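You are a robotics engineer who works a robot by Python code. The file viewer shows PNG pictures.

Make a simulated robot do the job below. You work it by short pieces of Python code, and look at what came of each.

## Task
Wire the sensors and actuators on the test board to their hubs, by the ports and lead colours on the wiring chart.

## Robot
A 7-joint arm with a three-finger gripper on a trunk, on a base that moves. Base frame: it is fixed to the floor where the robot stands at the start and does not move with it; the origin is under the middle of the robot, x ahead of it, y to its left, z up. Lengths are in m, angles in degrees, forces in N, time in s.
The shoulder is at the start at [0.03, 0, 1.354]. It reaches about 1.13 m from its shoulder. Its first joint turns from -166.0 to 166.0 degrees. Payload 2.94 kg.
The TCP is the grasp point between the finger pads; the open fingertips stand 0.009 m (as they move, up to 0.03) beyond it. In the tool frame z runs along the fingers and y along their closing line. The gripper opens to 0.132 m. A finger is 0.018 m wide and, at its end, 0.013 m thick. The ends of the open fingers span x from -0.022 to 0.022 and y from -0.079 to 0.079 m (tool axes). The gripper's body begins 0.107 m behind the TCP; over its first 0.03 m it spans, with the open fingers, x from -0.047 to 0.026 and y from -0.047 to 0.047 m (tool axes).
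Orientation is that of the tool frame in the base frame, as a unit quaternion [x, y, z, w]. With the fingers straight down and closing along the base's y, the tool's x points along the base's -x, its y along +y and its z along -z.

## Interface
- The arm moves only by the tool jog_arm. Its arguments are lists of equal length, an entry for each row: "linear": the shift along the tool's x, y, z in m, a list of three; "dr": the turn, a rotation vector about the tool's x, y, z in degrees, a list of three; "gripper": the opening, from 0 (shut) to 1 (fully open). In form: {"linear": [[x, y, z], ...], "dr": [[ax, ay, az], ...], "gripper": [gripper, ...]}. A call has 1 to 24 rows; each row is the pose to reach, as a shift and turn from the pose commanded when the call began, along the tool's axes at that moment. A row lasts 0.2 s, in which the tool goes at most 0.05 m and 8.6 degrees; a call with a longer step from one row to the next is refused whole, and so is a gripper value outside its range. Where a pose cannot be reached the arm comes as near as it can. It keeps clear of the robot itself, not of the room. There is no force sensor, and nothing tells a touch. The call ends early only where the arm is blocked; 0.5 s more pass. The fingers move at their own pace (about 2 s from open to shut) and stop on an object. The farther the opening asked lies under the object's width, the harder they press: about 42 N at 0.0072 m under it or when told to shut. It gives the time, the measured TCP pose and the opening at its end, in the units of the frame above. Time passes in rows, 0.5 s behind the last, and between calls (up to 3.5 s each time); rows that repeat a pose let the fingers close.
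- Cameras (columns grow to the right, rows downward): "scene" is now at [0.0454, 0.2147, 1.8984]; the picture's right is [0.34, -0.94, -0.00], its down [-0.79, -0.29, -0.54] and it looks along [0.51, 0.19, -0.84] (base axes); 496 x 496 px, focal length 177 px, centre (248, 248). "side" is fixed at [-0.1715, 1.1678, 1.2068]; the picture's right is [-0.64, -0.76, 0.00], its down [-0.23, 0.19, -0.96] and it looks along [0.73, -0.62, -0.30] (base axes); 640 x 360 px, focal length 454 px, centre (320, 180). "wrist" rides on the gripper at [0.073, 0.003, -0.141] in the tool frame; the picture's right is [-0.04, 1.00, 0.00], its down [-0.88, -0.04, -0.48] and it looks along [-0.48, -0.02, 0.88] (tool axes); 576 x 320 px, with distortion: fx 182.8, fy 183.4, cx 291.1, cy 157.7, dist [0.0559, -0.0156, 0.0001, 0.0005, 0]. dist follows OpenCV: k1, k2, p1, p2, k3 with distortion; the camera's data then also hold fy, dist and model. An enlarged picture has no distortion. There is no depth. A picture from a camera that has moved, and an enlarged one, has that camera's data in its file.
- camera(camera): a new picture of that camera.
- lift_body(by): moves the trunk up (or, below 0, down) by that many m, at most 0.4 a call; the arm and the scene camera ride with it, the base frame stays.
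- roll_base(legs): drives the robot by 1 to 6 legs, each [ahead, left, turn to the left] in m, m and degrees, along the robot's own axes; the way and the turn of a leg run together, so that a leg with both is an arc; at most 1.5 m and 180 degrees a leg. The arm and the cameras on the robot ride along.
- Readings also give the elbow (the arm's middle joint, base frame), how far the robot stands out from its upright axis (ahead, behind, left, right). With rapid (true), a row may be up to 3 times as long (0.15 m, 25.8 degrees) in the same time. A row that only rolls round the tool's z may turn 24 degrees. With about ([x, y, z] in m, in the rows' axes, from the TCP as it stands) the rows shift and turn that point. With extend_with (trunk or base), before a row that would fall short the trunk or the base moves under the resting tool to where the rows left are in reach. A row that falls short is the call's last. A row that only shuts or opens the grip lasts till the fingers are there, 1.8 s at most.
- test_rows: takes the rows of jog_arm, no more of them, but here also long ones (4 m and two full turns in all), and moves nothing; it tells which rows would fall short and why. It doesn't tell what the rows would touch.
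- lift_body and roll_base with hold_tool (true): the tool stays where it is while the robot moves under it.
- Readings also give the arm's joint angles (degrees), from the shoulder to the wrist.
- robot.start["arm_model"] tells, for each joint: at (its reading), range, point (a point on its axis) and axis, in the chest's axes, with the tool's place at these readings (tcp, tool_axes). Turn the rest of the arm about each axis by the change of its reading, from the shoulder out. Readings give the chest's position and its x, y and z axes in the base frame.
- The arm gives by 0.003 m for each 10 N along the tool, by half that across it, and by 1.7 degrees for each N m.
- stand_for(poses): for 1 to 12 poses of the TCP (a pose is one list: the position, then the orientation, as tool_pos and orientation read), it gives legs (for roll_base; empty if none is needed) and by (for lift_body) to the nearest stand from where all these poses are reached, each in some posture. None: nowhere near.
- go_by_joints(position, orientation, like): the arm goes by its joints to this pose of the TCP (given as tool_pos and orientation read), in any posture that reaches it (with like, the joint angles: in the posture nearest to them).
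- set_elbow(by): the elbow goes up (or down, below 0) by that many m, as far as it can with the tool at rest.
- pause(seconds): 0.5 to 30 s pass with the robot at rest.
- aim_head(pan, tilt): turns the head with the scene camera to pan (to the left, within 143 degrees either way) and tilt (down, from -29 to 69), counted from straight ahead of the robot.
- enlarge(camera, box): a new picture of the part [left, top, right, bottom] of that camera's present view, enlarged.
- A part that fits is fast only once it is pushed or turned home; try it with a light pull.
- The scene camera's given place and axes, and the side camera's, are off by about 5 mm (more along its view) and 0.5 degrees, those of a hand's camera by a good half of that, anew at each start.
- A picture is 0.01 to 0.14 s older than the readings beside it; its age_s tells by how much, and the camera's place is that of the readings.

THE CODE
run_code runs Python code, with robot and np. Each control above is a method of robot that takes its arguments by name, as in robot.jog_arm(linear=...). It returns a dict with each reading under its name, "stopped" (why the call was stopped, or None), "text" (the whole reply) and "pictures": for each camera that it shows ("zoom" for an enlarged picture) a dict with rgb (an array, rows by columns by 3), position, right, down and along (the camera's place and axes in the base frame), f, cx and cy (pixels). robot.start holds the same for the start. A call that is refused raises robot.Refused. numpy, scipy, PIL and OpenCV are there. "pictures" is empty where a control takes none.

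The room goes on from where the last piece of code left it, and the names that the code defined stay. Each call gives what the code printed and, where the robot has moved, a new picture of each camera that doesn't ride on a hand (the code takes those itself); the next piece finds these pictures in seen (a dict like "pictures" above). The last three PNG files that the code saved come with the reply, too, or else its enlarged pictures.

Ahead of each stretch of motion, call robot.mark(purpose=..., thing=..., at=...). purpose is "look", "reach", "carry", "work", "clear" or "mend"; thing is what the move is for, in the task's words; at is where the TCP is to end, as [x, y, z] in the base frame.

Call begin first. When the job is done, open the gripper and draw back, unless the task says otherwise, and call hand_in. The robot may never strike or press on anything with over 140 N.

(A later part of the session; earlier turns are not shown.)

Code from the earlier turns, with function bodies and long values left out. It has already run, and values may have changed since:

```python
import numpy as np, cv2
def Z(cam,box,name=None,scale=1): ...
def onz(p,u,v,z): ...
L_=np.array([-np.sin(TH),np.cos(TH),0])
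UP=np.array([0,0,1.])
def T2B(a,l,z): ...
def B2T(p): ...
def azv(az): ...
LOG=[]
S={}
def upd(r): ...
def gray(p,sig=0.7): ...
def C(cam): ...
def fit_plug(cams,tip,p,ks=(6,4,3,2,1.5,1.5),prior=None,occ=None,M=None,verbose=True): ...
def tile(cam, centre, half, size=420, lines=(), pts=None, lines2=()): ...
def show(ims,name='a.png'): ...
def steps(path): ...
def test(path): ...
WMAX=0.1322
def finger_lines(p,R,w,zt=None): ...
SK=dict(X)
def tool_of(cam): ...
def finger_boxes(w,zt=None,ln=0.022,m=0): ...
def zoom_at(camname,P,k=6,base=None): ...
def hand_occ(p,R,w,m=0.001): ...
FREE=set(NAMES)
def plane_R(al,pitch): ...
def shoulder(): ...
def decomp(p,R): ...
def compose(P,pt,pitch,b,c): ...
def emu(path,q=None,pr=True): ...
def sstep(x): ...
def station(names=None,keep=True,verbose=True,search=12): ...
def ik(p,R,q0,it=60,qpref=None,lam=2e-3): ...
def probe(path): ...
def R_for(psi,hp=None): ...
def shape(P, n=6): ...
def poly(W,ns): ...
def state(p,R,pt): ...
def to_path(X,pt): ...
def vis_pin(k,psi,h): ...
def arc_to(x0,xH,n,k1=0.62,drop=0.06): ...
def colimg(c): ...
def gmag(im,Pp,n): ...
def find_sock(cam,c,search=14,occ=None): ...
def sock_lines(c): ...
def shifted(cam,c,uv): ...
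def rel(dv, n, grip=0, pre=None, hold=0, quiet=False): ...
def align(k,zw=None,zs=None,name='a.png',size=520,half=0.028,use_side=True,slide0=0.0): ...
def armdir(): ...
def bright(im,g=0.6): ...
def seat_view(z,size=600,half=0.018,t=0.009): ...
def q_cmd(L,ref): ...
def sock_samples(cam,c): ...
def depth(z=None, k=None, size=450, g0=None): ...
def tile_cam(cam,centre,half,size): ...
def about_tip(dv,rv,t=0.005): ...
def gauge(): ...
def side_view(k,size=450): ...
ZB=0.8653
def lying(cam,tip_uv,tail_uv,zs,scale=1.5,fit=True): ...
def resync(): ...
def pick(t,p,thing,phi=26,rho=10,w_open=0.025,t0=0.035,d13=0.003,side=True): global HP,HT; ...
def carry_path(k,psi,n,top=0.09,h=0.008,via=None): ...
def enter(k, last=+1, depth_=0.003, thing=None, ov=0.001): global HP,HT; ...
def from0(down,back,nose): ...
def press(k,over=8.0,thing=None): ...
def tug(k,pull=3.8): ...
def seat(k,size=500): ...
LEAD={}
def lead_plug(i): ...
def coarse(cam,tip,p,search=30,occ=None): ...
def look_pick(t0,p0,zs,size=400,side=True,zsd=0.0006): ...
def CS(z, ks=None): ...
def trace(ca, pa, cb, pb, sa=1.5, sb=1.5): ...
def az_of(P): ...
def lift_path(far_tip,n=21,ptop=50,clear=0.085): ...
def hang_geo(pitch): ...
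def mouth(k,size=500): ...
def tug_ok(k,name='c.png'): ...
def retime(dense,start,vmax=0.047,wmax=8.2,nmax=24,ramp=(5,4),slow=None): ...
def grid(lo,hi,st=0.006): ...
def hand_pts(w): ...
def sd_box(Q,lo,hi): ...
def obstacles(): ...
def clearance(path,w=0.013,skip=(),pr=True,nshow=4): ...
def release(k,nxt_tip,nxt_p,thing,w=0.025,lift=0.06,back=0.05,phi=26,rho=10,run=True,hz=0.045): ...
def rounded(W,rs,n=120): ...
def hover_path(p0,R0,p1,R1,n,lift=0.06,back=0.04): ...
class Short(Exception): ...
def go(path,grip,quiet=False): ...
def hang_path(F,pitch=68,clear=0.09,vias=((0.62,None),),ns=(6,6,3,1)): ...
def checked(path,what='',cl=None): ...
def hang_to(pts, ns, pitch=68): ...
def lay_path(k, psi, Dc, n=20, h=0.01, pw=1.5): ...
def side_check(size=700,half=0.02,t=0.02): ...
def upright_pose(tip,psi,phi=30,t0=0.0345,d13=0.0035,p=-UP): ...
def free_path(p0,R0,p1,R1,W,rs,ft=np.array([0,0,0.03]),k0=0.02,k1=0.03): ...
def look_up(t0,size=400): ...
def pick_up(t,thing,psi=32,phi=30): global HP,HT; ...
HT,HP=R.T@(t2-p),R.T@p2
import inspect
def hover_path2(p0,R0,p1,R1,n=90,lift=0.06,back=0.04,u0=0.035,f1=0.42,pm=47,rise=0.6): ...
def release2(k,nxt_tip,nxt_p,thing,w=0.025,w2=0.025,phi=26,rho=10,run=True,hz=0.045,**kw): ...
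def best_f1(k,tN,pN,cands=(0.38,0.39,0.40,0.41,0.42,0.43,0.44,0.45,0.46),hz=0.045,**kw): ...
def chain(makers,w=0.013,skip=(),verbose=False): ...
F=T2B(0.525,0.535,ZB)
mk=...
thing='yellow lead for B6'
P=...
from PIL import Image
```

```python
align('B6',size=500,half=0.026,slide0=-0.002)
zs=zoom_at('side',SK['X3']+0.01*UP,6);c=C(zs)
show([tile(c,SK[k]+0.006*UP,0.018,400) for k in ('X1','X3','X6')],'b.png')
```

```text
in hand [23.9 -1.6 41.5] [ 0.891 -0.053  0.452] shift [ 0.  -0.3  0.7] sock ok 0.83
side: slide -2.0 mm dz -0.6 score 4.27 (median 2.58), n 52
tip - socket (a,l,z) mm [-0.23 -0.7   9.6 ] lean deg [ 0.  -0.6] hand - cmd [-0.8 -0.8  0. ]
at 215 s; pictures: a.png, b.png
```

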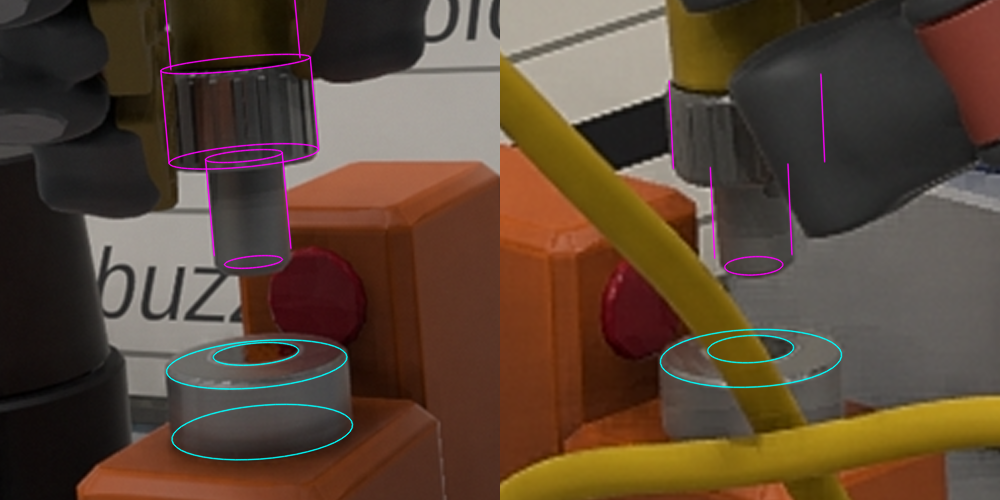

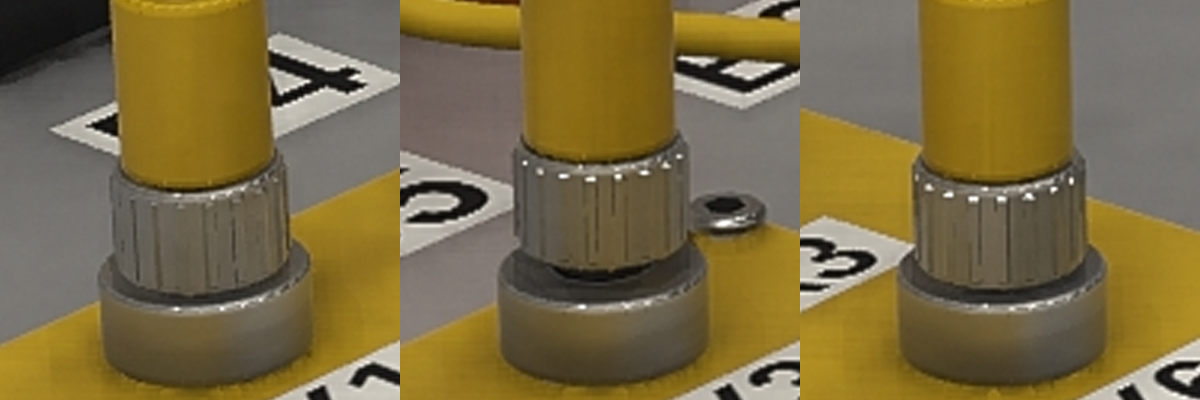

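```python
enter('B6',last=-1,thing="yellow lead's plug into B6")
show(mouth('B6'),'a.png')
out=[]
for k in ('B1','B3','B4'):
    c=C(zoom_at('side',SK[k]+0.01*UP,6));out.append(tile(c,SK[k]+0.006*UP,0.018,400))
show(out,'b.png')
```

```text
aim fwd 0.2 left 0.7 (asked 0.3)
t 216.6 w 0.0131 q [ 12.9  39.4  52.   73.7 -24.9 -49.8  10.2] tcp [0.6965 0.511  0.9412] err mm [-0.4 -2.7  3.7] deg [0.   0.19 0.12]
  gauge: rock 5.1 mrad, nose-up -0.19 deg, lag fwd -0.9 left -2.6 up 3.7
at 217 s; pictures: scene, side, a.png, b.png
```

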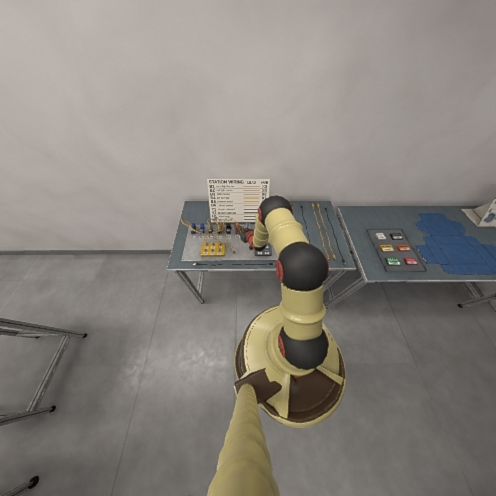

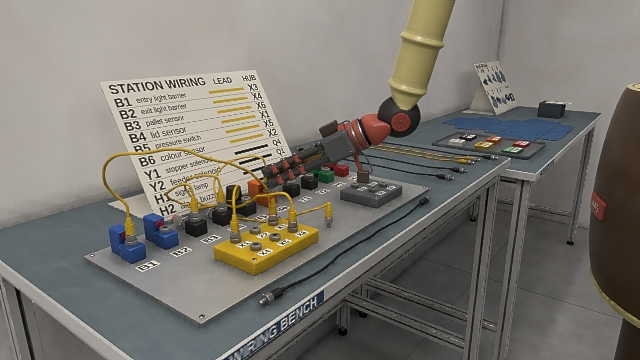

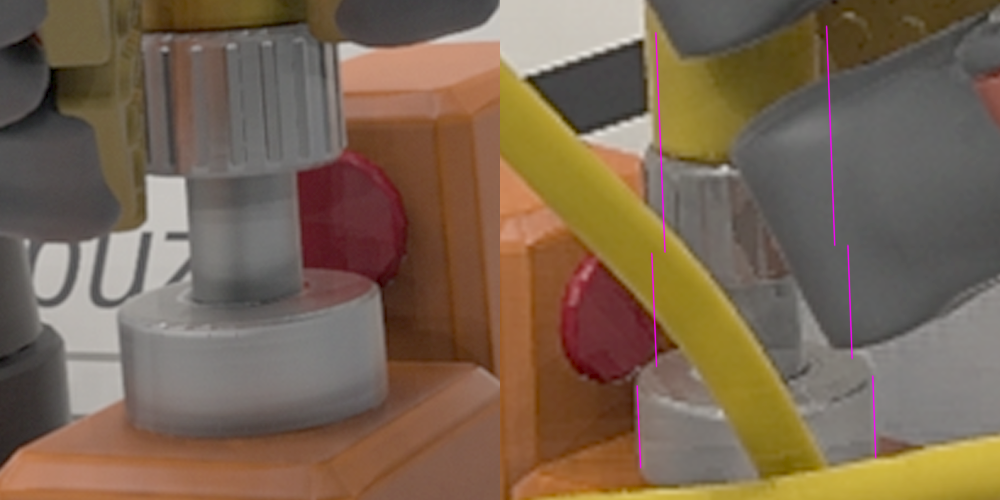

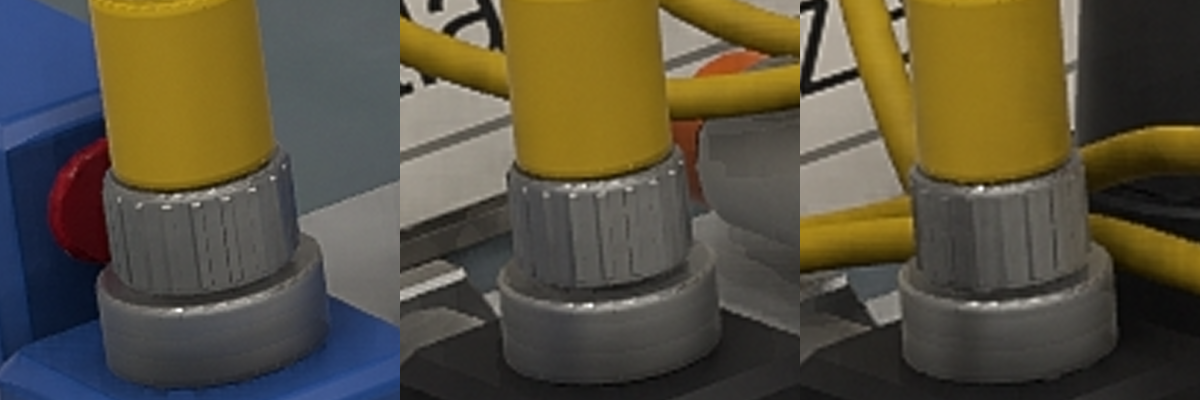

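```python
press('B6',over=9,thing="yellow lead's plug into B6")
show(seat('B6'),'a.png')
for L in LOG[-60:]:
    print(L['t'],B2T(L['tp']).round(4),(B2T(L['tp']-L['cp'])*1e3).round(1),L['w'])
```

```text
t 218.6 w 0.0131 q [ 12.8  41.3  52.2  72.3 -24.4 -50.6   9.8] tcp [0.6952 0.5112 0.9318] err mm [ 1.  -2.3 10.8] deg [ 0.66 -1.28 -0.21]
  gauge: rock 2.4 mrad, nose-up 1.37 deg, lag fwd 0.6 left -2.5 up 10.8
43.6 [0.697  0.7019 0.9368] [ 0.2 -4.   4.5] 0.0127
44.5 [0.6976 0.7016 0.9345] [ 0.8 -4.2  5.2] 0.0127
45.5 [0.6971 0.7026 0.9339] [ 1.8 -2.2  7.7] 0.0127
46.2 [0.6975 0.7021 0.9307] [ 2.7 -2.4  7.5] 0.0127
46.8 [0.6961 0.7023 0.9316] [ 1.8 -1.9 11.4] 0.0127
47.4 [0.6965 0.7037 0.9304] [ 2.7 -0.1 13.2] 0.0127
48.1 [0.6967 0.703  0.9302] [ 3.4 -0.5 16. ] 0.0127
49.1 [0.6967 0.7028 0.932 ] [ 4.5  0.4 16.6] 0.0127
49.9 [0.6952 0.7019 0.9303] [ 6.8  2.  15.3] 0.0123
51.4 [0.6957 0.7016 0.9309] [-0.1 -3.2  0.2] 0.0123
52.0 [0.6962 0.701  0.9307] [-0.7 -4.4 -2.9] 0.0123
54.1 [0.6947 0.7013 0.9318] [-0.8 -3.2  2. ] 0.0252
58.7 [0.5597 0.5178 0.9464] [ 2.8 -1.5  2.3] 0.0252
61.7 [0.5567 0.5181 0.9016] [-0.5 -2.   2.4] 0.0127
66.4 [0.5258 0.6262 0.9466] [-0.6 -2.3  1.8] 0.0127
68.0 [0.5274 0.6267 0.9375] [-1.1 -3.1  3.4] 0.0127
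70.0 [0.5255 0.6259 0.9277] [-1.2 -2.3  9.2] 0.0127
71.0 [0.5265 0.6247 0.9272] [-2.3 -5.3 -2.4] 0.0127
72.4 [0.528  0.6278 0.9283] [-0.5 -2.   2.2] 0.0252
77.9 [0.4967 0.1376 0.9366] [-1.7 -1.6  0.4] 0.0252
80.8 [0.4979 0.1339 0.8947] [-1.6 -1.3  3.4] 0.0127
86.2 [0.889  0.1514 1.3868] [-2.3 -1.2  4.8] 0.0127
98.7 [0.4638 0.4526 1.3138] [-2.3 -2.9  4.6] 0.0127
104.0 [0.6939 0.6317 0.9571] [-3.1 -1.   6.1] 0.0127
106.2 [0.6979 0.6309 0.939 ] [-3.2 -1.8  7.7] 0.0127
108.1 [0.6978 0.6316 0.9295] [-0.9 -0.5 13.8] 0.0127
109.1 [0.6991 0.6299 0.9294] [-2.4 -2.9  2.6] 0.0127
110.2 [0.6986 0.6307 0.9285] [-2.5 -2.   5.3] 0.0253
114.6 [0.5833 0.5077 0.9486] [-3.  -2.8  4.7] 0.0253
117.6 [0.588  0.5127 0.9013] [0.9 0.8 2.4] 0.0132
123.2 [0.5728 0.7141 0.9473] [-0.5 -0.4  0.8] 0.013
124.8 [0.5741 0.7136 0.9388] [ 0.6 -0.8  1.2] 0.013
126.7 [0.5733 0.7121 0.929 ] [ 1.6 -0.7  7. ] 0.013
127.7 [0.5734 0.7113 0.9305] [-0.3 -3.4 -2.7] 0.013
128.9 [0.574  0.7124 0.9308] [ 0.6 -2.   1.3] 0.0256
132.7 [0.5192 0.3857 1.0218] [  6.7 330.3  85.5] 0.0256
135.9 [0.5132 0.0536 0.9386] [ 0.6 -1.8  2.3] 0.0256
138.9 [0.5107 0.0555 0.8941] [-2.4 -0.1  2.9] 0.0132
144.9 [0.9051 0.0777 1.4287] [-2.7 -1.2  2.3] 0.0132
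150.5 [0.468  0.4378 1.4512] [-3.6 -4.2  4.2] 0.0132
155.2 [0.4699 0.7903 1.3131] [-3.8 -2.9  4.9] 0.0132
160.7 [0.6925 0.8244 0.9541] [-1.9 -1.3  5.1] 0.0132
162.6 [0.6948 0.8227 0.9383] [-2.  -2.4  6. ] 0.0132
164.6 [0.6915 0.8221 0.9294] [-3.1 -0.9 14.5] 0.0128
165.6 [0.6936 0.8234 0.9292] [-3.4 -2.   1.4] 0.0128
167.5 [0.6931 0.8246 0.93  ] [-3.7 -0.6  5.7] 0.0262
170.5 [0.4841 0.8127 0.9253] [-3.6 -2.5  4.8] 0.0262
173.1 [0.509  0.8287 0.9107] [0.6 0.7 4.3] 0.0136
178.4 [0.5912 0.6125 0.9486] [-0.4  1.5  0.7] 0.0136
179.9 [0.5931 0.611  0.9409] [0.2 0.5 3.2] 0.0136
182.0 [0.5929 0.6121 0.93  ] [2.6 1.5 7.8] 0.0136
183.3 [0.5915 0.6112 0.9307] [-1.8  0.9 -2.6] 0.0136
185.1 [0.5929 0.6108 0.9338] [-0.   0.3  4.1] 0.0207
192.2 [ 0.5207 -0.0181  0.9373] [-3.3  3.3  1.1] 0.025
195.2 [ 0.5242 -0.0214  0.8927] [-0.5 -0.   1.5] 0.0131
200.8 [9.205e-01 1.200e-03 1.381e+00] [-0.6 -6.  -0.8] 0.0131
206.8 [0.4618 0.5053 1.3105] [ 1.6 -3.6  2.1] 0.0131
214.2 [0.6969 0.5107 0.9521] [ 0.2 -3.1  1.9] 0.0131
216.6 [0.6965 0.511  0.9412] [-0.4 -2.7  3.7] 0.0131
218.6 [0.6952 0.5112 0.9318] [ 1.  -2.3 10.8] 0.0131
at 219 s; pictures: scene, side, a.png
```

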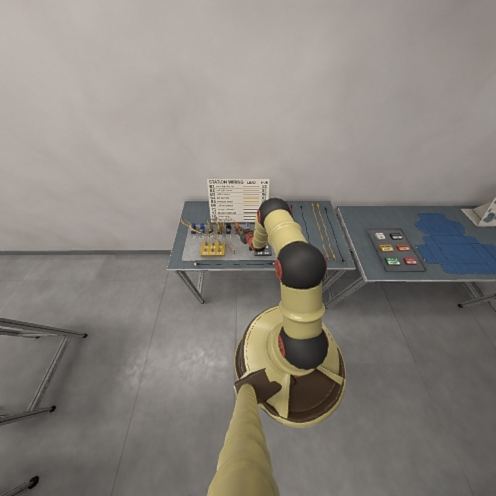

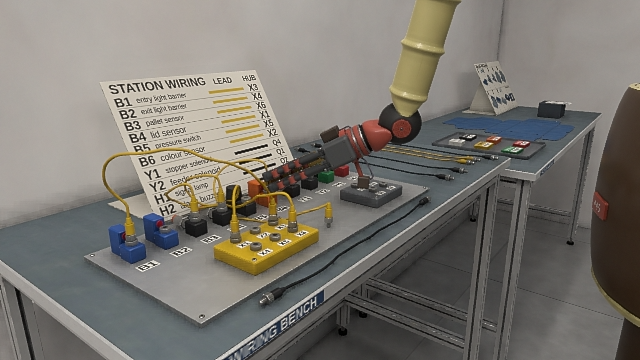

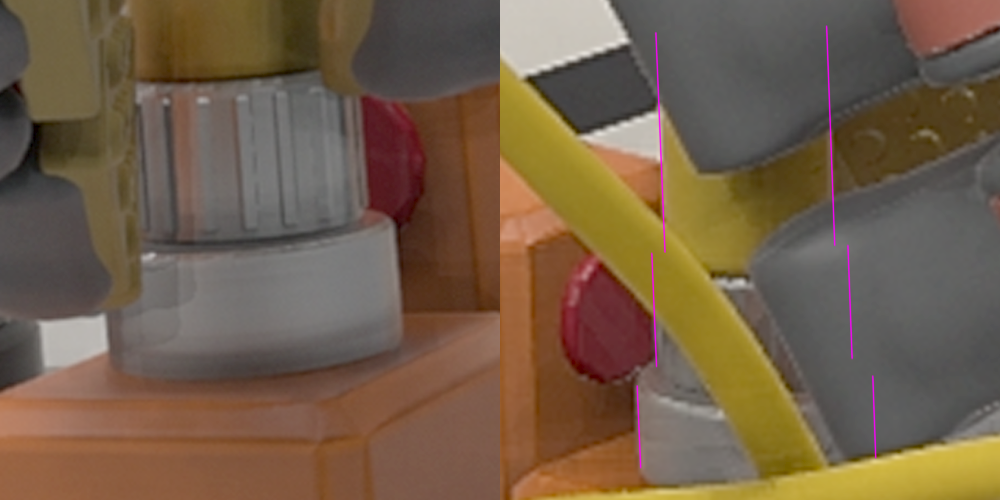

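```python
def rise(a,b):
    A0=gray(dict(rgb=a),1.0)[185:300,90:290];B0=gray(dict(rgb=b),1.0);r=cv2.matchTemplate(B0[165:330,80:300],A0,cv2.TM_CCOEFF_NORMED);j=np.unravel_index(r.argmax(),r.shape);return (j[0]-20)/330*32
def tug_ok(k,name='c.png',pull=3.8):
    z0=S['tp'][2];a=seat(k,330);tug(k,pull);b=seat(k,330);show([a[0],b[0],a[1],b[1]],name);S['seat0']=a
    dy=rise(a[0],b[0]);print('rose: reading %.1f mm, picture %.1f mm'%((S['tp'][2]-z0)*1e3,dy));return (S['tp'][2]-z0)<0.0016 and dy<0.6
print(tug_ok('B6',pull=3.4))
```

```text
t 219.5 w 0.0131 q [ 12.8  40.6  52.2  72.9 -24.6 -50.3   9.9] tcp [0.696  0.5115 0.9325] err mm [-1.2 -2.3 -0.3] deg [-0.17  0.49 -0.09]
  gauge: rock 5.1 mrad, nose-up -0.51 deg, lag fwd -1.6 left -2.0 up -0.3
rose: reading 0.6 mm, picture 0.2 mm
True
at 220 s; pictures: scene, side, c.png
```

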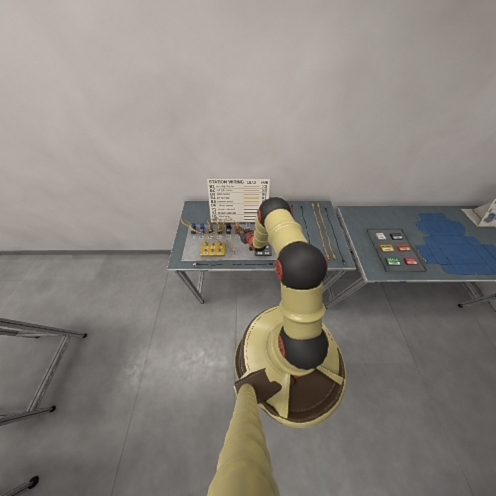

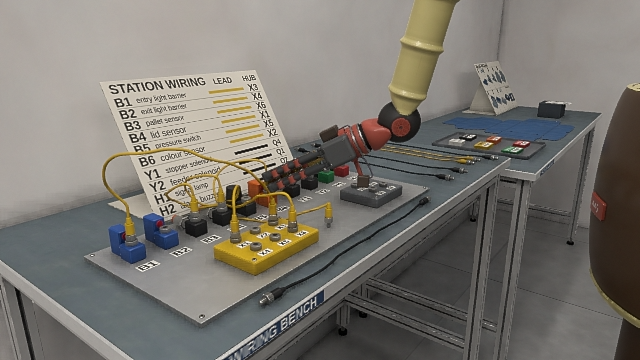

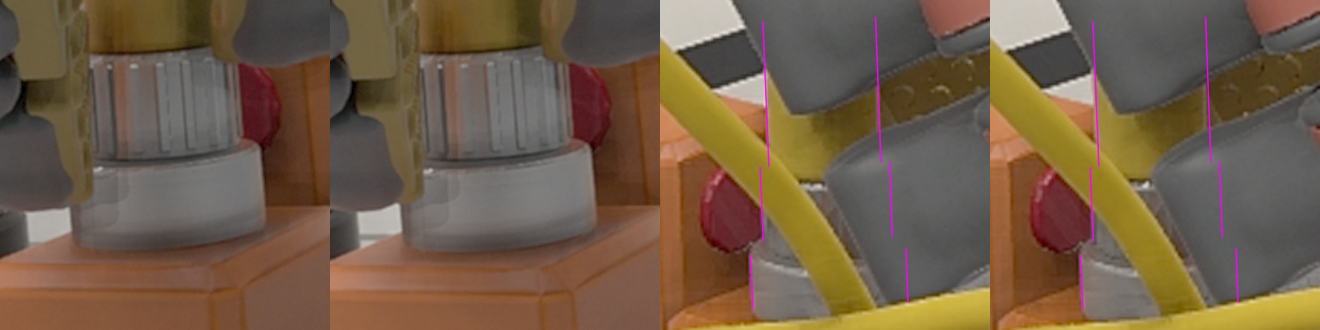

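```python
b=seat('B6',330);print('creep',rise(S['seat0'][0],b[0]))
sf=Z('side',[280,175,387,235],'b.png',1.5)
s=Z('scene',[180,205,280,275],'c.png',1.6)
```

```text
creep 0.19393939393939394
at 220 s; pictures: b.png, c.png
```

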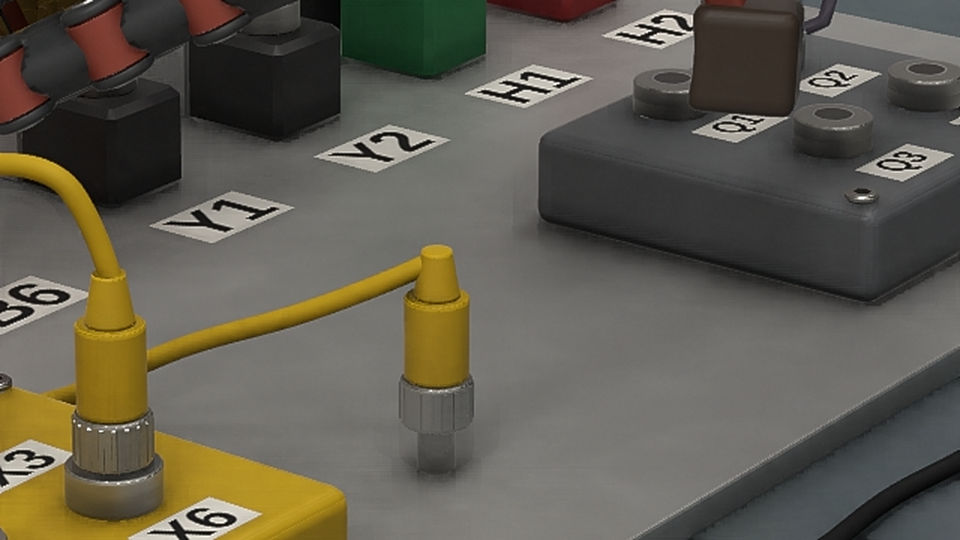

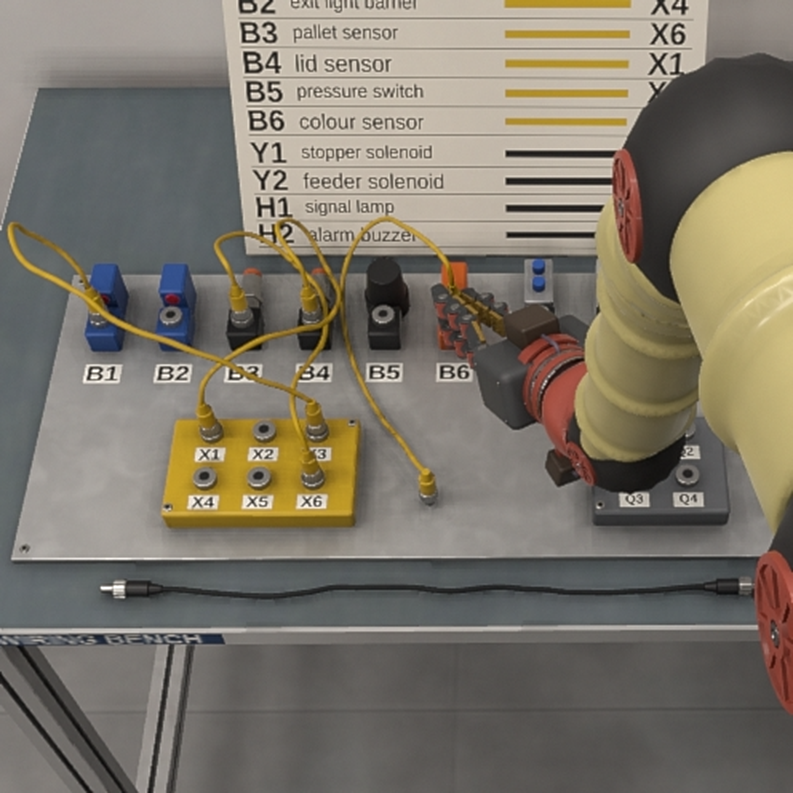

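```python
c=C(sf);t0=onz(c,436/1.5,470/1.5,ZB)
tU,pU,_=fit_plug([c],t0,-UP,prior=lambda t,q:np.r_[(t[2]-ZB)/0.0002,q[:2]/0.02],verbose=False);print(B2T(tU).round(4),B2T(pU).round(3))
for psi in (10,5,0,-5,-10,-15):
    for phi in (30,36):
        gp,gR,tip_t,pt=upright_pose(SK['X2']-0.011*UP,psi,phi);print(psi,phi,end=' ');clearance([(gp,gR)],0.021,skip=('ringX2',))
def release_up(k,tU,psi,phi=30,W=None,back=0.04,w=0.026,top=0.075,side=-0.03,run=False,thing=None,dd=0.03):
    D=11-S['in0']['depth']*1e3;pn,Rn=from0(D,0,0);gp,gR,_,_=upright_pose(tU,psi,phi);pre=gp-dd*gR[:,2];ft=np.array([0,0,0.03])
    P0=pn+Rn@ft;P1=pre+gR@ft;h=Rn[:,2].copy();h[2]=0;h/=np.linalg.norm(h);g=azv(psi)
    W=W or [P0-back*h+0.6*back*UP,np.r_[(P1-0.03*g+side*L_)[:2],ZB+top+0.02],P1-0.02*gR[:,2]]
    pa=retime(free_path(pn,Rn,pre,gR,W,[0.03,0.05,0.015],k0=0.03,k1=0.02),(pn,Rn),ramp=(5,4),vmax=0.04)
    path=[(pn,Rn),(pn,Rn)]+pa;st=steps(path);tx=test(path);print(len(pa),np.round(st,3),tx);o=emu(path);cl=clearance(pa,w,skip=('plug'+k,'ring'+k,'blk'+k))
    H=np.vstack(list(hand_pts(w).values()));dm=[]
    for p,R in pa:
        Q=H@R.T+p;dr=np.linalg.norm((Q-tU)[:,:2],axis=1)-0.008;dz=Q[:,2]-tU[2]-0.05;dm.append(np.hypot(np.maximum(dr,0),np.maximum(dz,0)).min())
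    print('to standing plug mm',(np.array(dm)*1e3).round(0))
    if not run: return path,o
    assert 'every row' in tx and st[0]<0.05 and st[1]<8.6 and cl>0
    robot.mark(purpose='clear',thing='plug in '+k,at=pn.tolist());go(path[:2],[0,w/WMAX],quiet=True);FREE.discard(k)
    robot.mark(purpose='reach',thing=thing,at=gp.tolist());go(pa,w/WMAX)
path,o=release_up('B6',tU,15)
for (p,R),q in zip(path,o): print(B2T(p+R@np.array([0,0,0.03])).round(3),np.round(decomp(p,R),0),q.round(0))
```

```text
[0.5474 0.5416 0.8653] [ 0.005  0.    -1.   ]
10 30 clear: fingers-plugX6 -4 mm @0; fingers-hubX 4 mm @0; fingers-plugX3 6 mm @0; fingers-ringX5 7 mm @0
10 36 clear: fingers-plugX6 -4 mm @0; fingers-plugX3 6 mm @0; fingers-hubX 6 mm @0; fingers-ringX5 11 mm @0
5 30 clear: fingers-plugX6 0 mm @0; fingers-hubX 4 mm @0; fingers-ringX5 8 mm @0; fingers-plugX3 9 mm @0
5 36 clear: fingers-plugX6 0 mm @0; fingers-hubX 6 mm @0; fingers-plugX3 8 mm @0; fingers-plugX1 9 mm @0
0 30 clear: fingers-hubX 4 mm @0; fingers-plugX6 5 mm @0; fingers-plugX1 8 mm @0; fingers-ringX5 10 mm @0
0 36 clear: fingers-plugX6 5 mm @0; fingers-hubX 6 mm @0; fingers-plugX1 7 mm @0; fingers-plugX3 11 mm @0
-5 30 clear: fingers-hubX 4 mm @0; fingers-plugX1 6 mm @0; fingers-plugX6 8 mm @0; fingers-ringX4 11 mm @0
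-5 36 clear: fingers-plugX1 6 mm @0; fingers-hubX 6 mm @0; fingers-plugX6 8 mm @0; fingers-ringX1 12 mm @0
-10 30 clear: fingers-hubX 4 mm @0; fingers-plugX1 5 mm @0; fingers-ringX1 10 mm @0; fingers-ringX4 11 mm @0
-10 36 clear: fingers-plugX1 4 mm @0; fingers-hubX 6 mm @0; fingers-ringX1 11 mm @0; fingers-plugX6 12 mm @0
-15 30 clear: fingers-plugX1 3 mm @0; fingers-hubX 4 mm @0; fingers-ringX1 10 mm @0; fingers-plugX3 12 mm @0
-15 36 clear: fingers-plugX1 3 mm @0; fingers-hubX 6 mm @0; fingers-ringX1 10 mm @0; fingers-plugX3 12 mm @0
12 [0.038 3.285] every row is in reach
max dq [6. 4. 3. 5. 7. 3. 2.] min [ -7.  30.  38.  82. -24. -72.   1.] max [ 14.  49.  52. 109.  13. -53.   8.] end [ -7.  38.  50. 101.  13. -70.   3.   0.] err 0.0
clear: fingers-devB6 7 mm @0; fingers-board 22 mm @11; camera-hubQ 25 mm @0; fingers-ringY1 29 mm @0
to standing plug mm [60. 63. 63. 60. 41. 29. 24. 47. 49. 30. 19. 15.]
[0.72  0.527 0.916] [ 28. -19.  -6.] [ 13.  49.  38.  82. -23. -53.   8.   0.]
[0.72  0.527 0.916] [ 28. -19.  -6.] [ 13.  49.  38.  82. -23. -53.   8.   0.]
[0.717 0.526 0.918] [ 28. -19.  -7.] [ 13.  49.  38.  83. -24. -53.   8.   0.]
[0.71  0.521 0.923] [ 28. -19.  -7.] [ 13.  47.  39.  84. -24. -54.   8.   0.]
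[0.694 0.513 0.933] [ 28. -20.  -7.] [ 14.  45.  40.  87. -24. -55.   7.   0.]
[0.666 0.507 0.942] [ 29. -19.  -7.] [ 14.  41.  42.  91. -22. -58.   6.   0.]
[0.63  0.504 0.946] [ 29. -15.  -5.] [ 12.  38.  45.  96. -17. -61.   3.   0.]
[0.594 0.502 0.95 ] [ 29. -10.  -3.] [  9.  35.  47. 100. -11. -64.   2.   0.]
[0.557 0.5   0.954] [29. -3. -0.] [  5.  32.  49. 105.  -3. -67.   1.   0.]
[0.52  0.5   0.956] [30.  3.  3.] [  1.  30.  51. 109.   4. -70.   1.   0.]
[0.5   0.515 0.937] [30. 10.  6.] [ -5.  33.  52. 107.  11. -72.   3.   0.]
[0.509 0.53  0.917] [31. 12.  7.] [ -7.  36.  51. 104.  13. -71.   3.   0.]
[0.519 0.534 0.909] [31. 12.  7.] [ -7.  38.  51. 102.  13. -70.   3.   0.]
[0.522 0.535 0.906] [31. 12.  7.] [ -7.  38.  50. 101.  13. -70.   3.   0.]
at 220 s; pictures: scene, side
```

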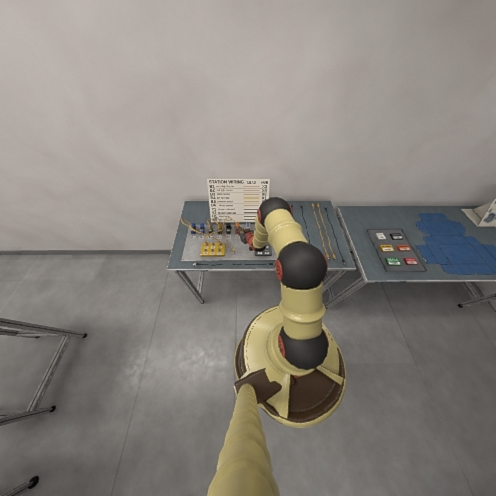

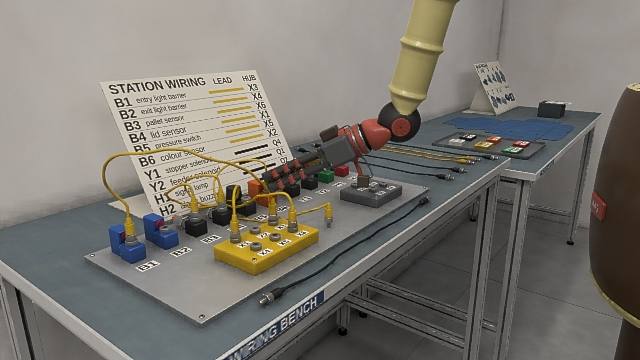

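```python
thing="free plug of B6's lead"
release_up('B6',tU,18,run=True,thing=thing,side=-0.035,top=0.08)
tU,pU=look_up(tU)
c=C(zoom_at('side',SK['B6']+0.01*UP,6));show([tile(c,SK['B6']+0.006*UP,0.018,400)],'b.png')
```

```text
12 [0.038 2.634] every row is in reach
max dq [6. 4. 3. 5. 7. 3. 2.] min [ -4.  29.  38.  82. -24. -72.   0.] max [ 14.  49.  52. 109.   8. -53.   8.] end [ -4.  38.  51. 102.   7. -70.   2.   0.] err 0.0
clear: fingers-devB6 7 mm @0; fingers-board 22 mm @11; camera-hubQ 25 mm @0; fingers-ringY1 29 mm @0
to standing plug mm [60. 63. 63. 61. 43. 31. 31. 54. 50. 31. 19. 15.]
t 224.0 w 0.0255 q [ -3.8  26.3  67.   91.7   7.3 -65.3   0.8] tcp [0.4989 0.5232 0.9229] err mm [ 1.1 -2.3  1.4] deg [-0.07  0.03  0.22]
plug [0.5474 0.5415 0.8653] [ 0.005 -0.005 -1.   ] depth by size [ 1.8  0.6 -0.4] hand-cmd [ 1.2 -2.5 -1. ]
at 224 s; pictures: scene, side, a.png, b.png
```

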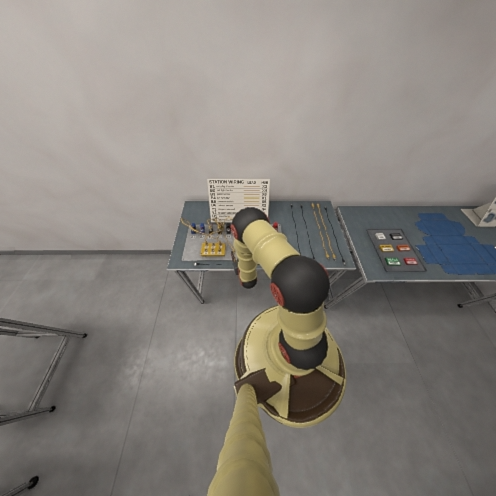

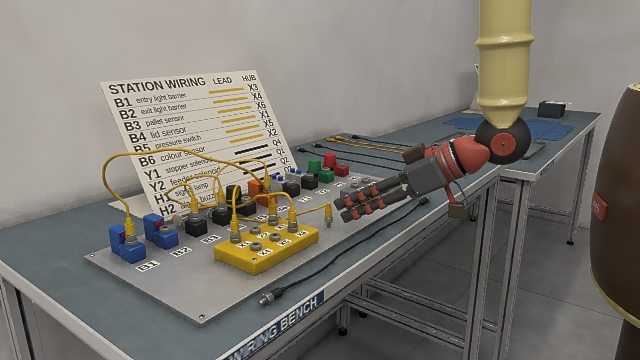

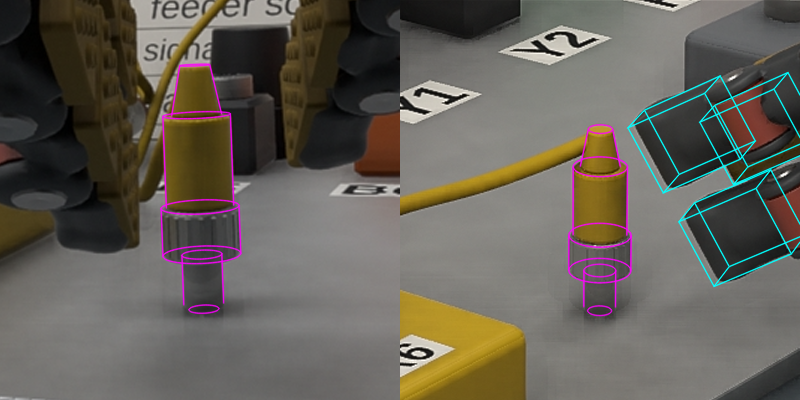

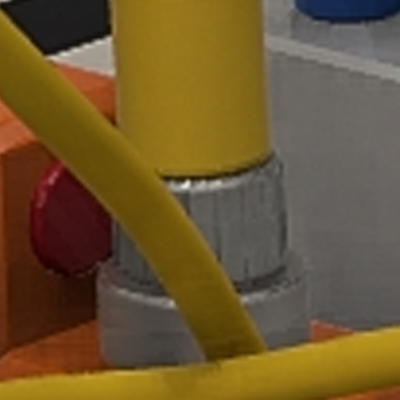

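```python
pick_up(tU,thing,psi=18,phi=30)
```

```text
t 226.4 w 0.0131 q [ -3.6  29.9  65.7  87.3   7.6 -63.3   0.9] tcp [0.5215 0.5337 0.9099] err mm [-1.   0.3  3.4] deg [ 0.39  0.12 -0.32]
in hand [22.4  0.9 44. ] [0.892 0.022 0.451] plan [22.6  0.  43.3] [0.866 0.    0.5  ]
side [ 0.2 -0.2  0.1] [-0.009  0.017 -1.   ] [-0.062  0.011 -0.998]
at 226 s; pictures: scene, side, a.png
```

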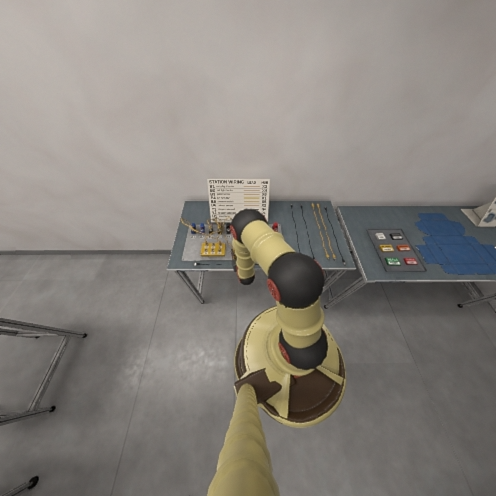

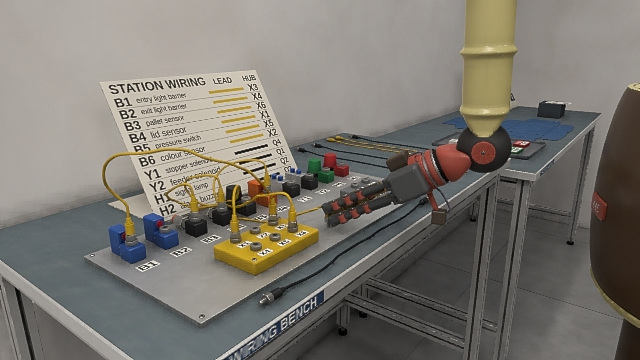

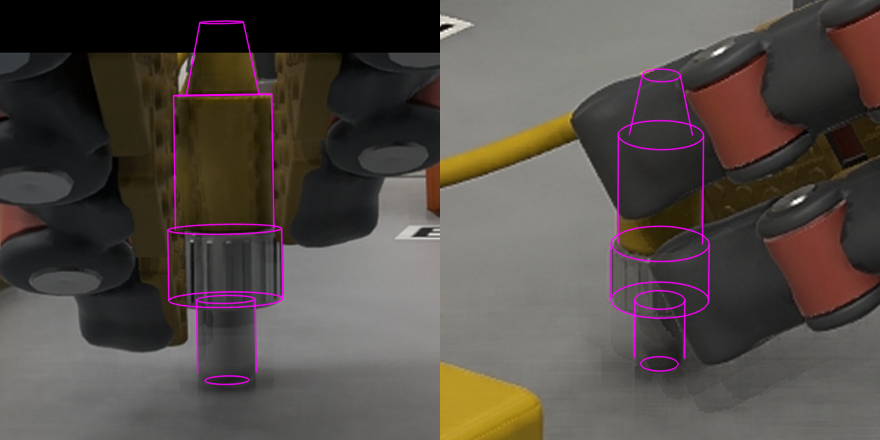

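```python
def refit_up(t,lean=None,psi=18,phi=30):
    global HT,HP
    gp,gR,tip_t,pt=upright_pose(t,psi,phi);zw=zoom_at('wrist',t+0.02*UP,6);cw=C(zw);p,R=tool_of(cw);h=azv(psi)
    q0=-UP if lean is None else lean
    t2,p2,_=fit_plug([cw],p+R@HT,q0,occ=hand_occ(p,R,S['w']),ks=(4,3,2,1.5),prior=lambda a,q:np.r_[(R.T@(a-p)-HT)/0.0015,((q-q0)@h)/0.004],verbose=False)
    HT,HP=R.T@(t2-p),R.T@p2;print('in hand',(HT*1e3).round(1),HP.round(3),'phi %.1f'%np.degrees(np.arctan2(HP[2],HP[0])),'world',B2T(p2).round(3))
refit_up(tU,lean=T2B(-0.008,0.005,-1))
a=Z('side',[180,140,340,260],'a.png',1.6)
s=Z('scene',[185,215,268,275],'c.png',1.8)
```

```text
in hand [22.   0.9 45.3] [0.869 0.025 0.494] phi 29.6 world [-0.016  0.029 -0.999]
at 226 s; pictures: a.png, c.png
```

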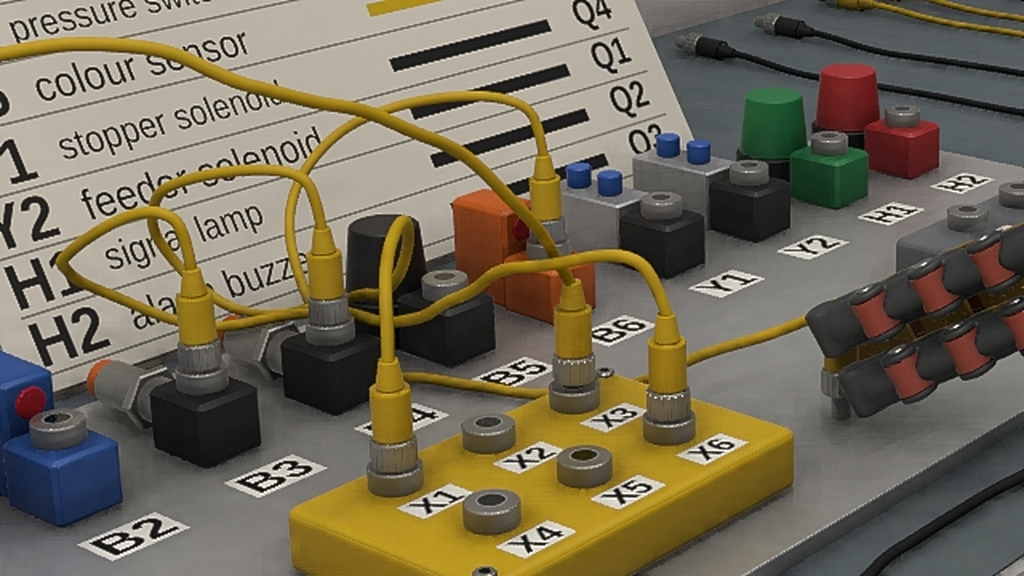

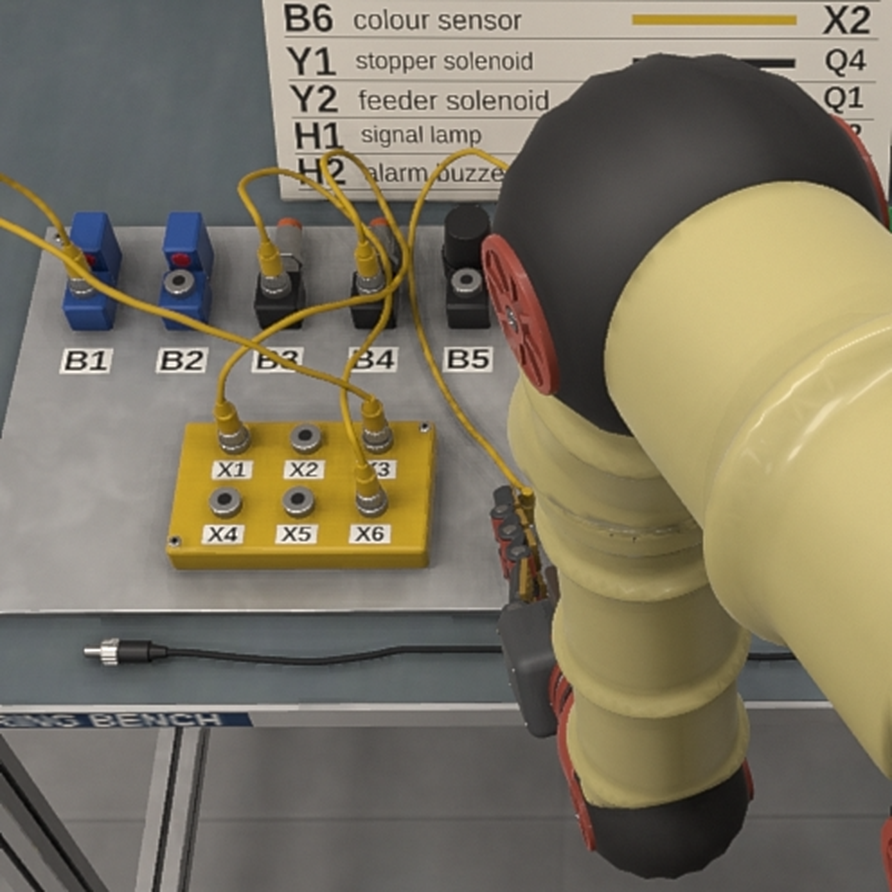

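```python
ca=C(a);cb=CS(s)
print(trace(ca,[(560,265),(520,210),(470,160),(400,122),(330,100),(240,80),(160,50),(80,43),(10,48)],cb,[(372,402),(340,383),(300,368),(250,345),(200,325),(140,305),(90,280),(50,248),(0,220)],1.6,1.8).round(3))
print(trace(ca,[(660,295),(635,262),(590,255),(530,262),(490,278),(455,300),(410,320)],cb,[(362,465),(350,435),(345,400),(350,370),(370,345),(387,320),(388,290),(378,255)],1.6,1.8).round(3))
def carry_up(k,psi,W,rs,h=0.007,vmax=0.035,k0=0.03,k1=0.05):
    Rh=R_for(psi);P1=SK[k]+h*UP;p1=P1-Rh@HT
    return retime(free_path(S['cp'],S['cR'],p1,Rh,W,rs,ft=HT,k0=k0,k1=k1),(S['cp'],S['cR']),ramp=(4,5),vmax=vmax)
W=[T2B(0.535,0.545,1.00),T2B(0.545,0.69,1.02),T2B(0.572,0.683,0.928),SK['X2']+0.022*UP]
pa=carry_up('X2',-3,W,[(0.07,0.06),(0.06,0.05),(0.04,0.015),0.012])
P=chain([lambda:pa],verbose=True)
```

```text
[[0.597 0.645 0.947 0.   ]
 [0.592 0.668 0.975 0.   ]
 [0.591 0.691 0.999 0.   ]
 [0.592 0.72  1.018 0.   ]
 [0.595 0.746 1.031 0.   ]
 [0.603 0.772 1.041 0.   ]
 [0.614 0.793 1.053 0.   ]
 [0.625 0.812 1.057 0.   ]
 [0.636 0.828 1.057 0.   ]]
[[0.554 0.639 0.944 0.   ]
 [0.561 0.643 0.955 0.   ]
 [0.579 0.647 0.955 0.   ]
 [0.608 0.649 0.947 0.   ]
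 [0.632 0.645 0.935 0.   ]
 [0.656 0.641 0.92  0.   ]
 [0.687 0.637 0.903 0.   ]]
-- 15 [0.035 3.418]
max dq [ 6.  6.  2.  5. 11.  4.  5.] min [-29.  22.  37.  84.   7. -68. -17.] max [ -3.  45.  49. 110.  61. -52.   1.] end [-25.  45.  37.  84.  57. -52. -15.   0.] err 0.0
   min|J6| 51.5
clear: fingers-plugX6 10 mm @14; fingers-board 12 mm @0; fingers-ringX2 16 mm @14; fingers-plugX3 16 mm @14
[0.549 0.543 0.869] [30.  6.  4.] [ -3.  40.  49.  98.   7. -68.   1.   0.]
[0.547 0.543 0.881] [30.  6.  4.] [ -3.  38.  49. 100.   7. -67.   1.   0.]
[0.545 0.544 0.906] [30.  7.  4.] [ -4.  35.  49. 103.   7. -66.   1.   0.]
[0.541 0.544 0.939] [30.  9.  5.] [ -5.  29.  48. 106.  10. -64.   1.   0.]
[0.539 0.552 0.972] [31. 14.  8.] [ -8.  25.  47. 109.  16. -61.   0.   0.]
[0.538 0.574 0.997] [32. 21. 12.] [-13.  22.  45. 110.  25. -57.  -2.   0.]
[0.539 0.604 1.008] [35. 29. 17.] [-19.  22.  44. 107.  36. -54.  -5.   0.]
[0.541 0.637 1.012] [38. 35. 23.] [-24.  24.  42. 103.  47. -52. -10.   0.]
[0.546 0.669 1.009] [41. 41. 28.] [-27.  27.  40.  98.  56. -52. -15.   0.]
[0.556 0.686 0.983] [43. 44. 31.] [-29.  33.  39.  93.  61. -52. -17.   0.]
[0.566 0.685 0.951] [43. 44. 32.] [-28.  38.  39.  89.  61. -53. -16.   0.]
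[0.581 0.683 0.927] [42. 43. 30.] [-27.  42.  38.  87.  59. -53. -15.   0.]
[0.596 0.682 0.918] [42. 42. 29.] [-25.  44.  38.  85.  58. -52. -15.   0.]
[0.599 0.681 0.909] [42. 42. 29.] [-25.  45.  37.  84.  57. -52. -15.   0.]
[0.599 0.681 0.905] [42. 42. 29.] [-25.  45.  37.  84.  57. -52. -15.   0.]
at 226 s; pictures: none, as the robot has not moved
```

```python
W=[T2B(0.552,0.548,0.985),T2B(0.556,0.688,0.992),T2B(0.568,0.683,0.926),SK['X2']+0.021*UP]
pa=carry_up('X2',-3,W,[(0.07,0.06),(0.04,0.035),(0.03,0.015),0.012],vmax=0.03)
P=chain([lambda:pa],verbose=True);checked(pa)
robot.mark(purpose='carry',thing=thing+' to X2',at=pa[-1][0].tolist());go(pa,0)
align('X2',size=500,half=0.026,slide0=-0.002)
a=Z('side',[180,140,340,260],'b.png',1.6)
```

```text
-- 16 [0.028 3.252]
max dq [ 5.  4.  2.  4. 10.  3.  4.] min [-28.  25.  37.  84.   7. -68. -16.] max [ -3.  45.  49. 107.  61. -52.   1.] end [-25.  45.  37.  84.  57. -52. -15.   0.] err 0.0
   min|J6| 52.0
clear: fingers-plugX6 10 mm @15; fingers-board 11 mm @0; fingers-ringX2 16 mm @15; fingers-plugX3 16 mm @15
[0.549 0.543 0.868] [30.  6.  4.] [ -3.  40.  49.  98.   7. -68.   1.   0.]
[0.549 0.544 0.878] [30.  6.  4.] [ -3.  39.  49.  99.   7. -67.   1.   0.]
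[0.55  0.544 0.898] [30.  6.  4.] [ -3.  36.  49. 101.   7. -66.   1.   0.]
[0.551 0.546 0.925] [30.  8.  4.] [ -4.  32.  48. 104.   9. -64.   1.   0.]
[0.551 0.553 0.953] [31. 12.  7.] [ -6.  28.  47. 106.  13. -61.   0.   0.]
[0.552 0.569 0.974] [32. 18. 10.] [-10.  26.  46. 107.  21. -58.  -1.   0.]
[0.553 0.593 0.986] [33. 25. 14.] [-15.  25.  44. 105.  30. -56.  -4.   0.]
[0.554 0.619 0.989] [36. 31. 19.] [-20.  27.  43. 102.  40. -54.  -7.   0.]
[0.555 0.646 0.99 ] [38. 37. 24.] [-24.  28.  41.  99.  49. -53. -11.   0.]
[0.556 0.672 0.986] [41. 41. 29.] [-27.  31.  40.  95.  57. -52. -15.   0.]
[0.561 0.685 0.964] [43. 44. 31.] [-28.  36.  39.  91.  61. -52. -16.   0.]
[0.568 0.684 0.937] [43. 44. 31.] [-28.  40.  39.  88.  60. -53. -15.   0.]
[0.584 0.682 0.923] [42. 43. 30.] [-26.  42.  38.  86.  59. -53. -15.   0.]
[0.597 0.681 0.915] [42. 42. 29.] [-25.  44.  37.  85.  58. -52. -15.   0.]
[0.599 0.681 0.908] [42. 42. 29.] [-25.  45.  37.  84.  57. -52. -15.   0.]
[0.599 0.681 0.905] [42. 42. 29.] [-25.  45.  37.  84.  57. -52. -15.   0.]
 16 [0.028 3.252] every row is in reach
t 229.9 w 0.0131 q [-25.3  38.9  47.8  77.2  59.1 -51.1 -16.7] tcp [0.5708 0.6831 0.952 ] err mm [0.5 0.5 5. ] deg [ 0.49  0.21 -0.21]
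in hand [22.2  0.6 45.2] [0.872 0.021 0.488] shift [ 0.2 -0.3 -0.1] sock ok 0.8
side: slide -6.0 mm dz 0.0 score 5.24 (median 2.30), n 19
tip - socket (a,l,z) mm [-3.65  1.77 10.21] lean deg [-0.6  0.2] hand - cmd [-3.3  1.8  3.5]
at 230 s; pictures: scene, side, a.png, b.png
```

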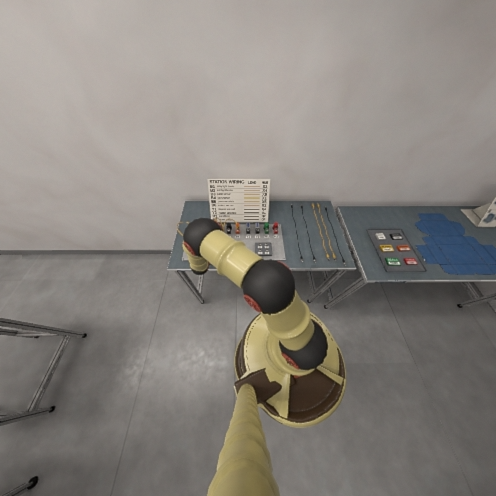

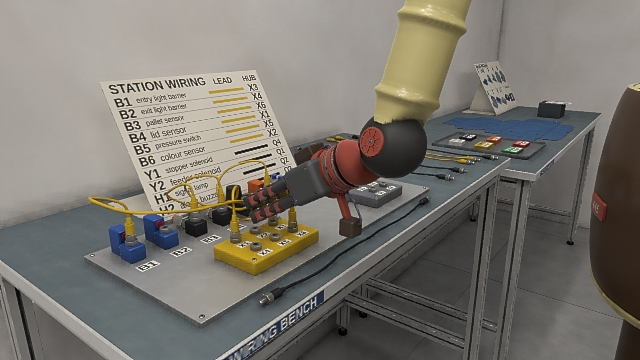

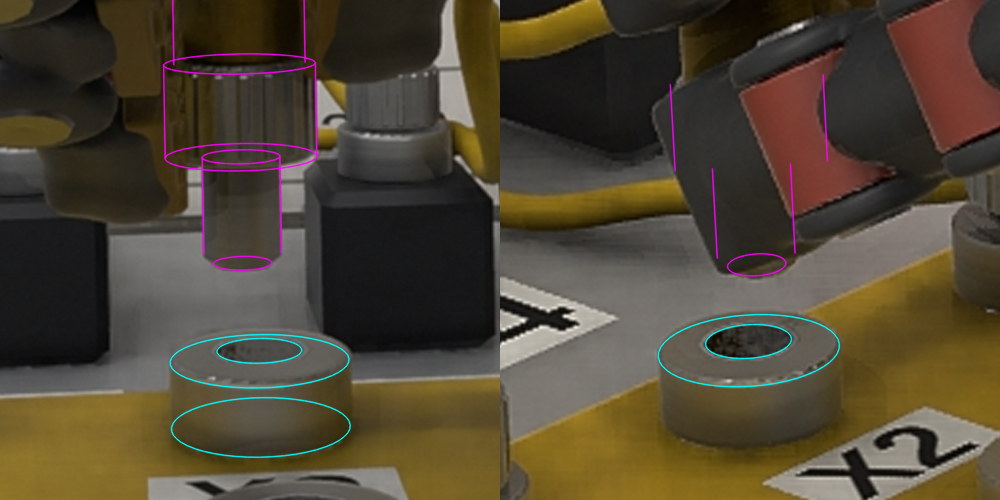

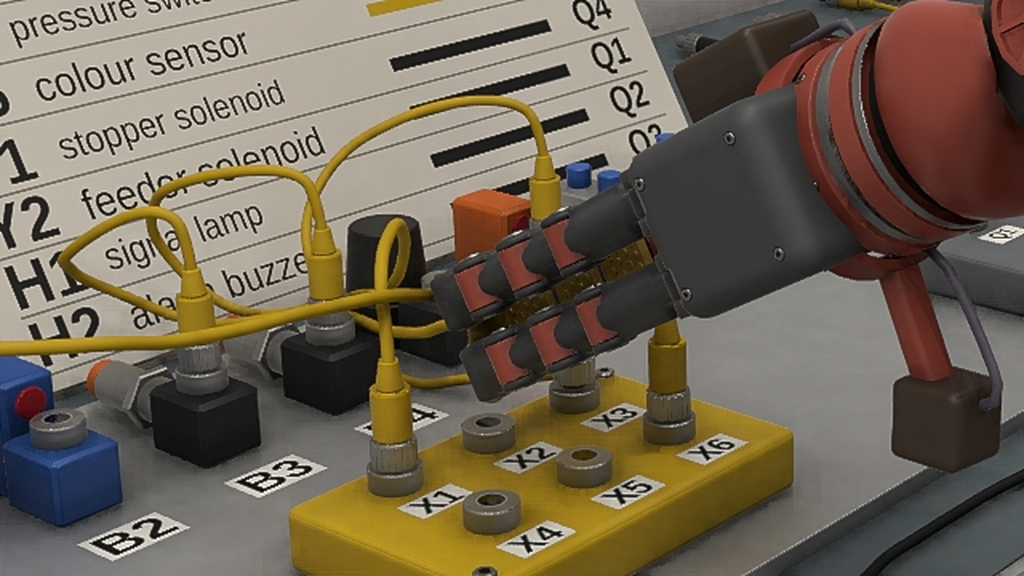

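```python
show(side_check(size=640,half=0.022,t=0.012),'a.png')
w=robot.camera(camera='wrist')['pictures']['wrist']
zw=robot.enlarge(camera='wrist',box=[200,90,390,260])['pictures']['zoom']
Image.fromarray(bright(zw['rgb'])).rotate(180).resize((int(zw['rgb'].shape[1]*2),int(zw['rgb'].shape[0]*2)),Image.LANCZOS).save('b.png')
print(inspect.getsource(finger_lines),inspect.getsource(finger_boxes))
```

```text
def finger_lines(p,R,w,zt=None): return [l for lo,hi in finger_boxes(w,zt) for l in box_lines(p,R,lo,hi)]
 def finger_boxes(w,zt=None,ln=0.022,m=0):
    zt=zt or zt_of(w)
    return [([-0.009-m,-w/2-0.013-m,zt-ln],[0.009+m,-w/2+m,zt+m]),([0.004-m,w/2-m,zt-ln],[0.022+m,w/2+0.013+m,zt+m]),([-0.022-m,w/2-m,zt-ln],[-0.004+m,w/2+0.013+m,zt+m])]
at 230 s; pictures: a.png, b.png
```

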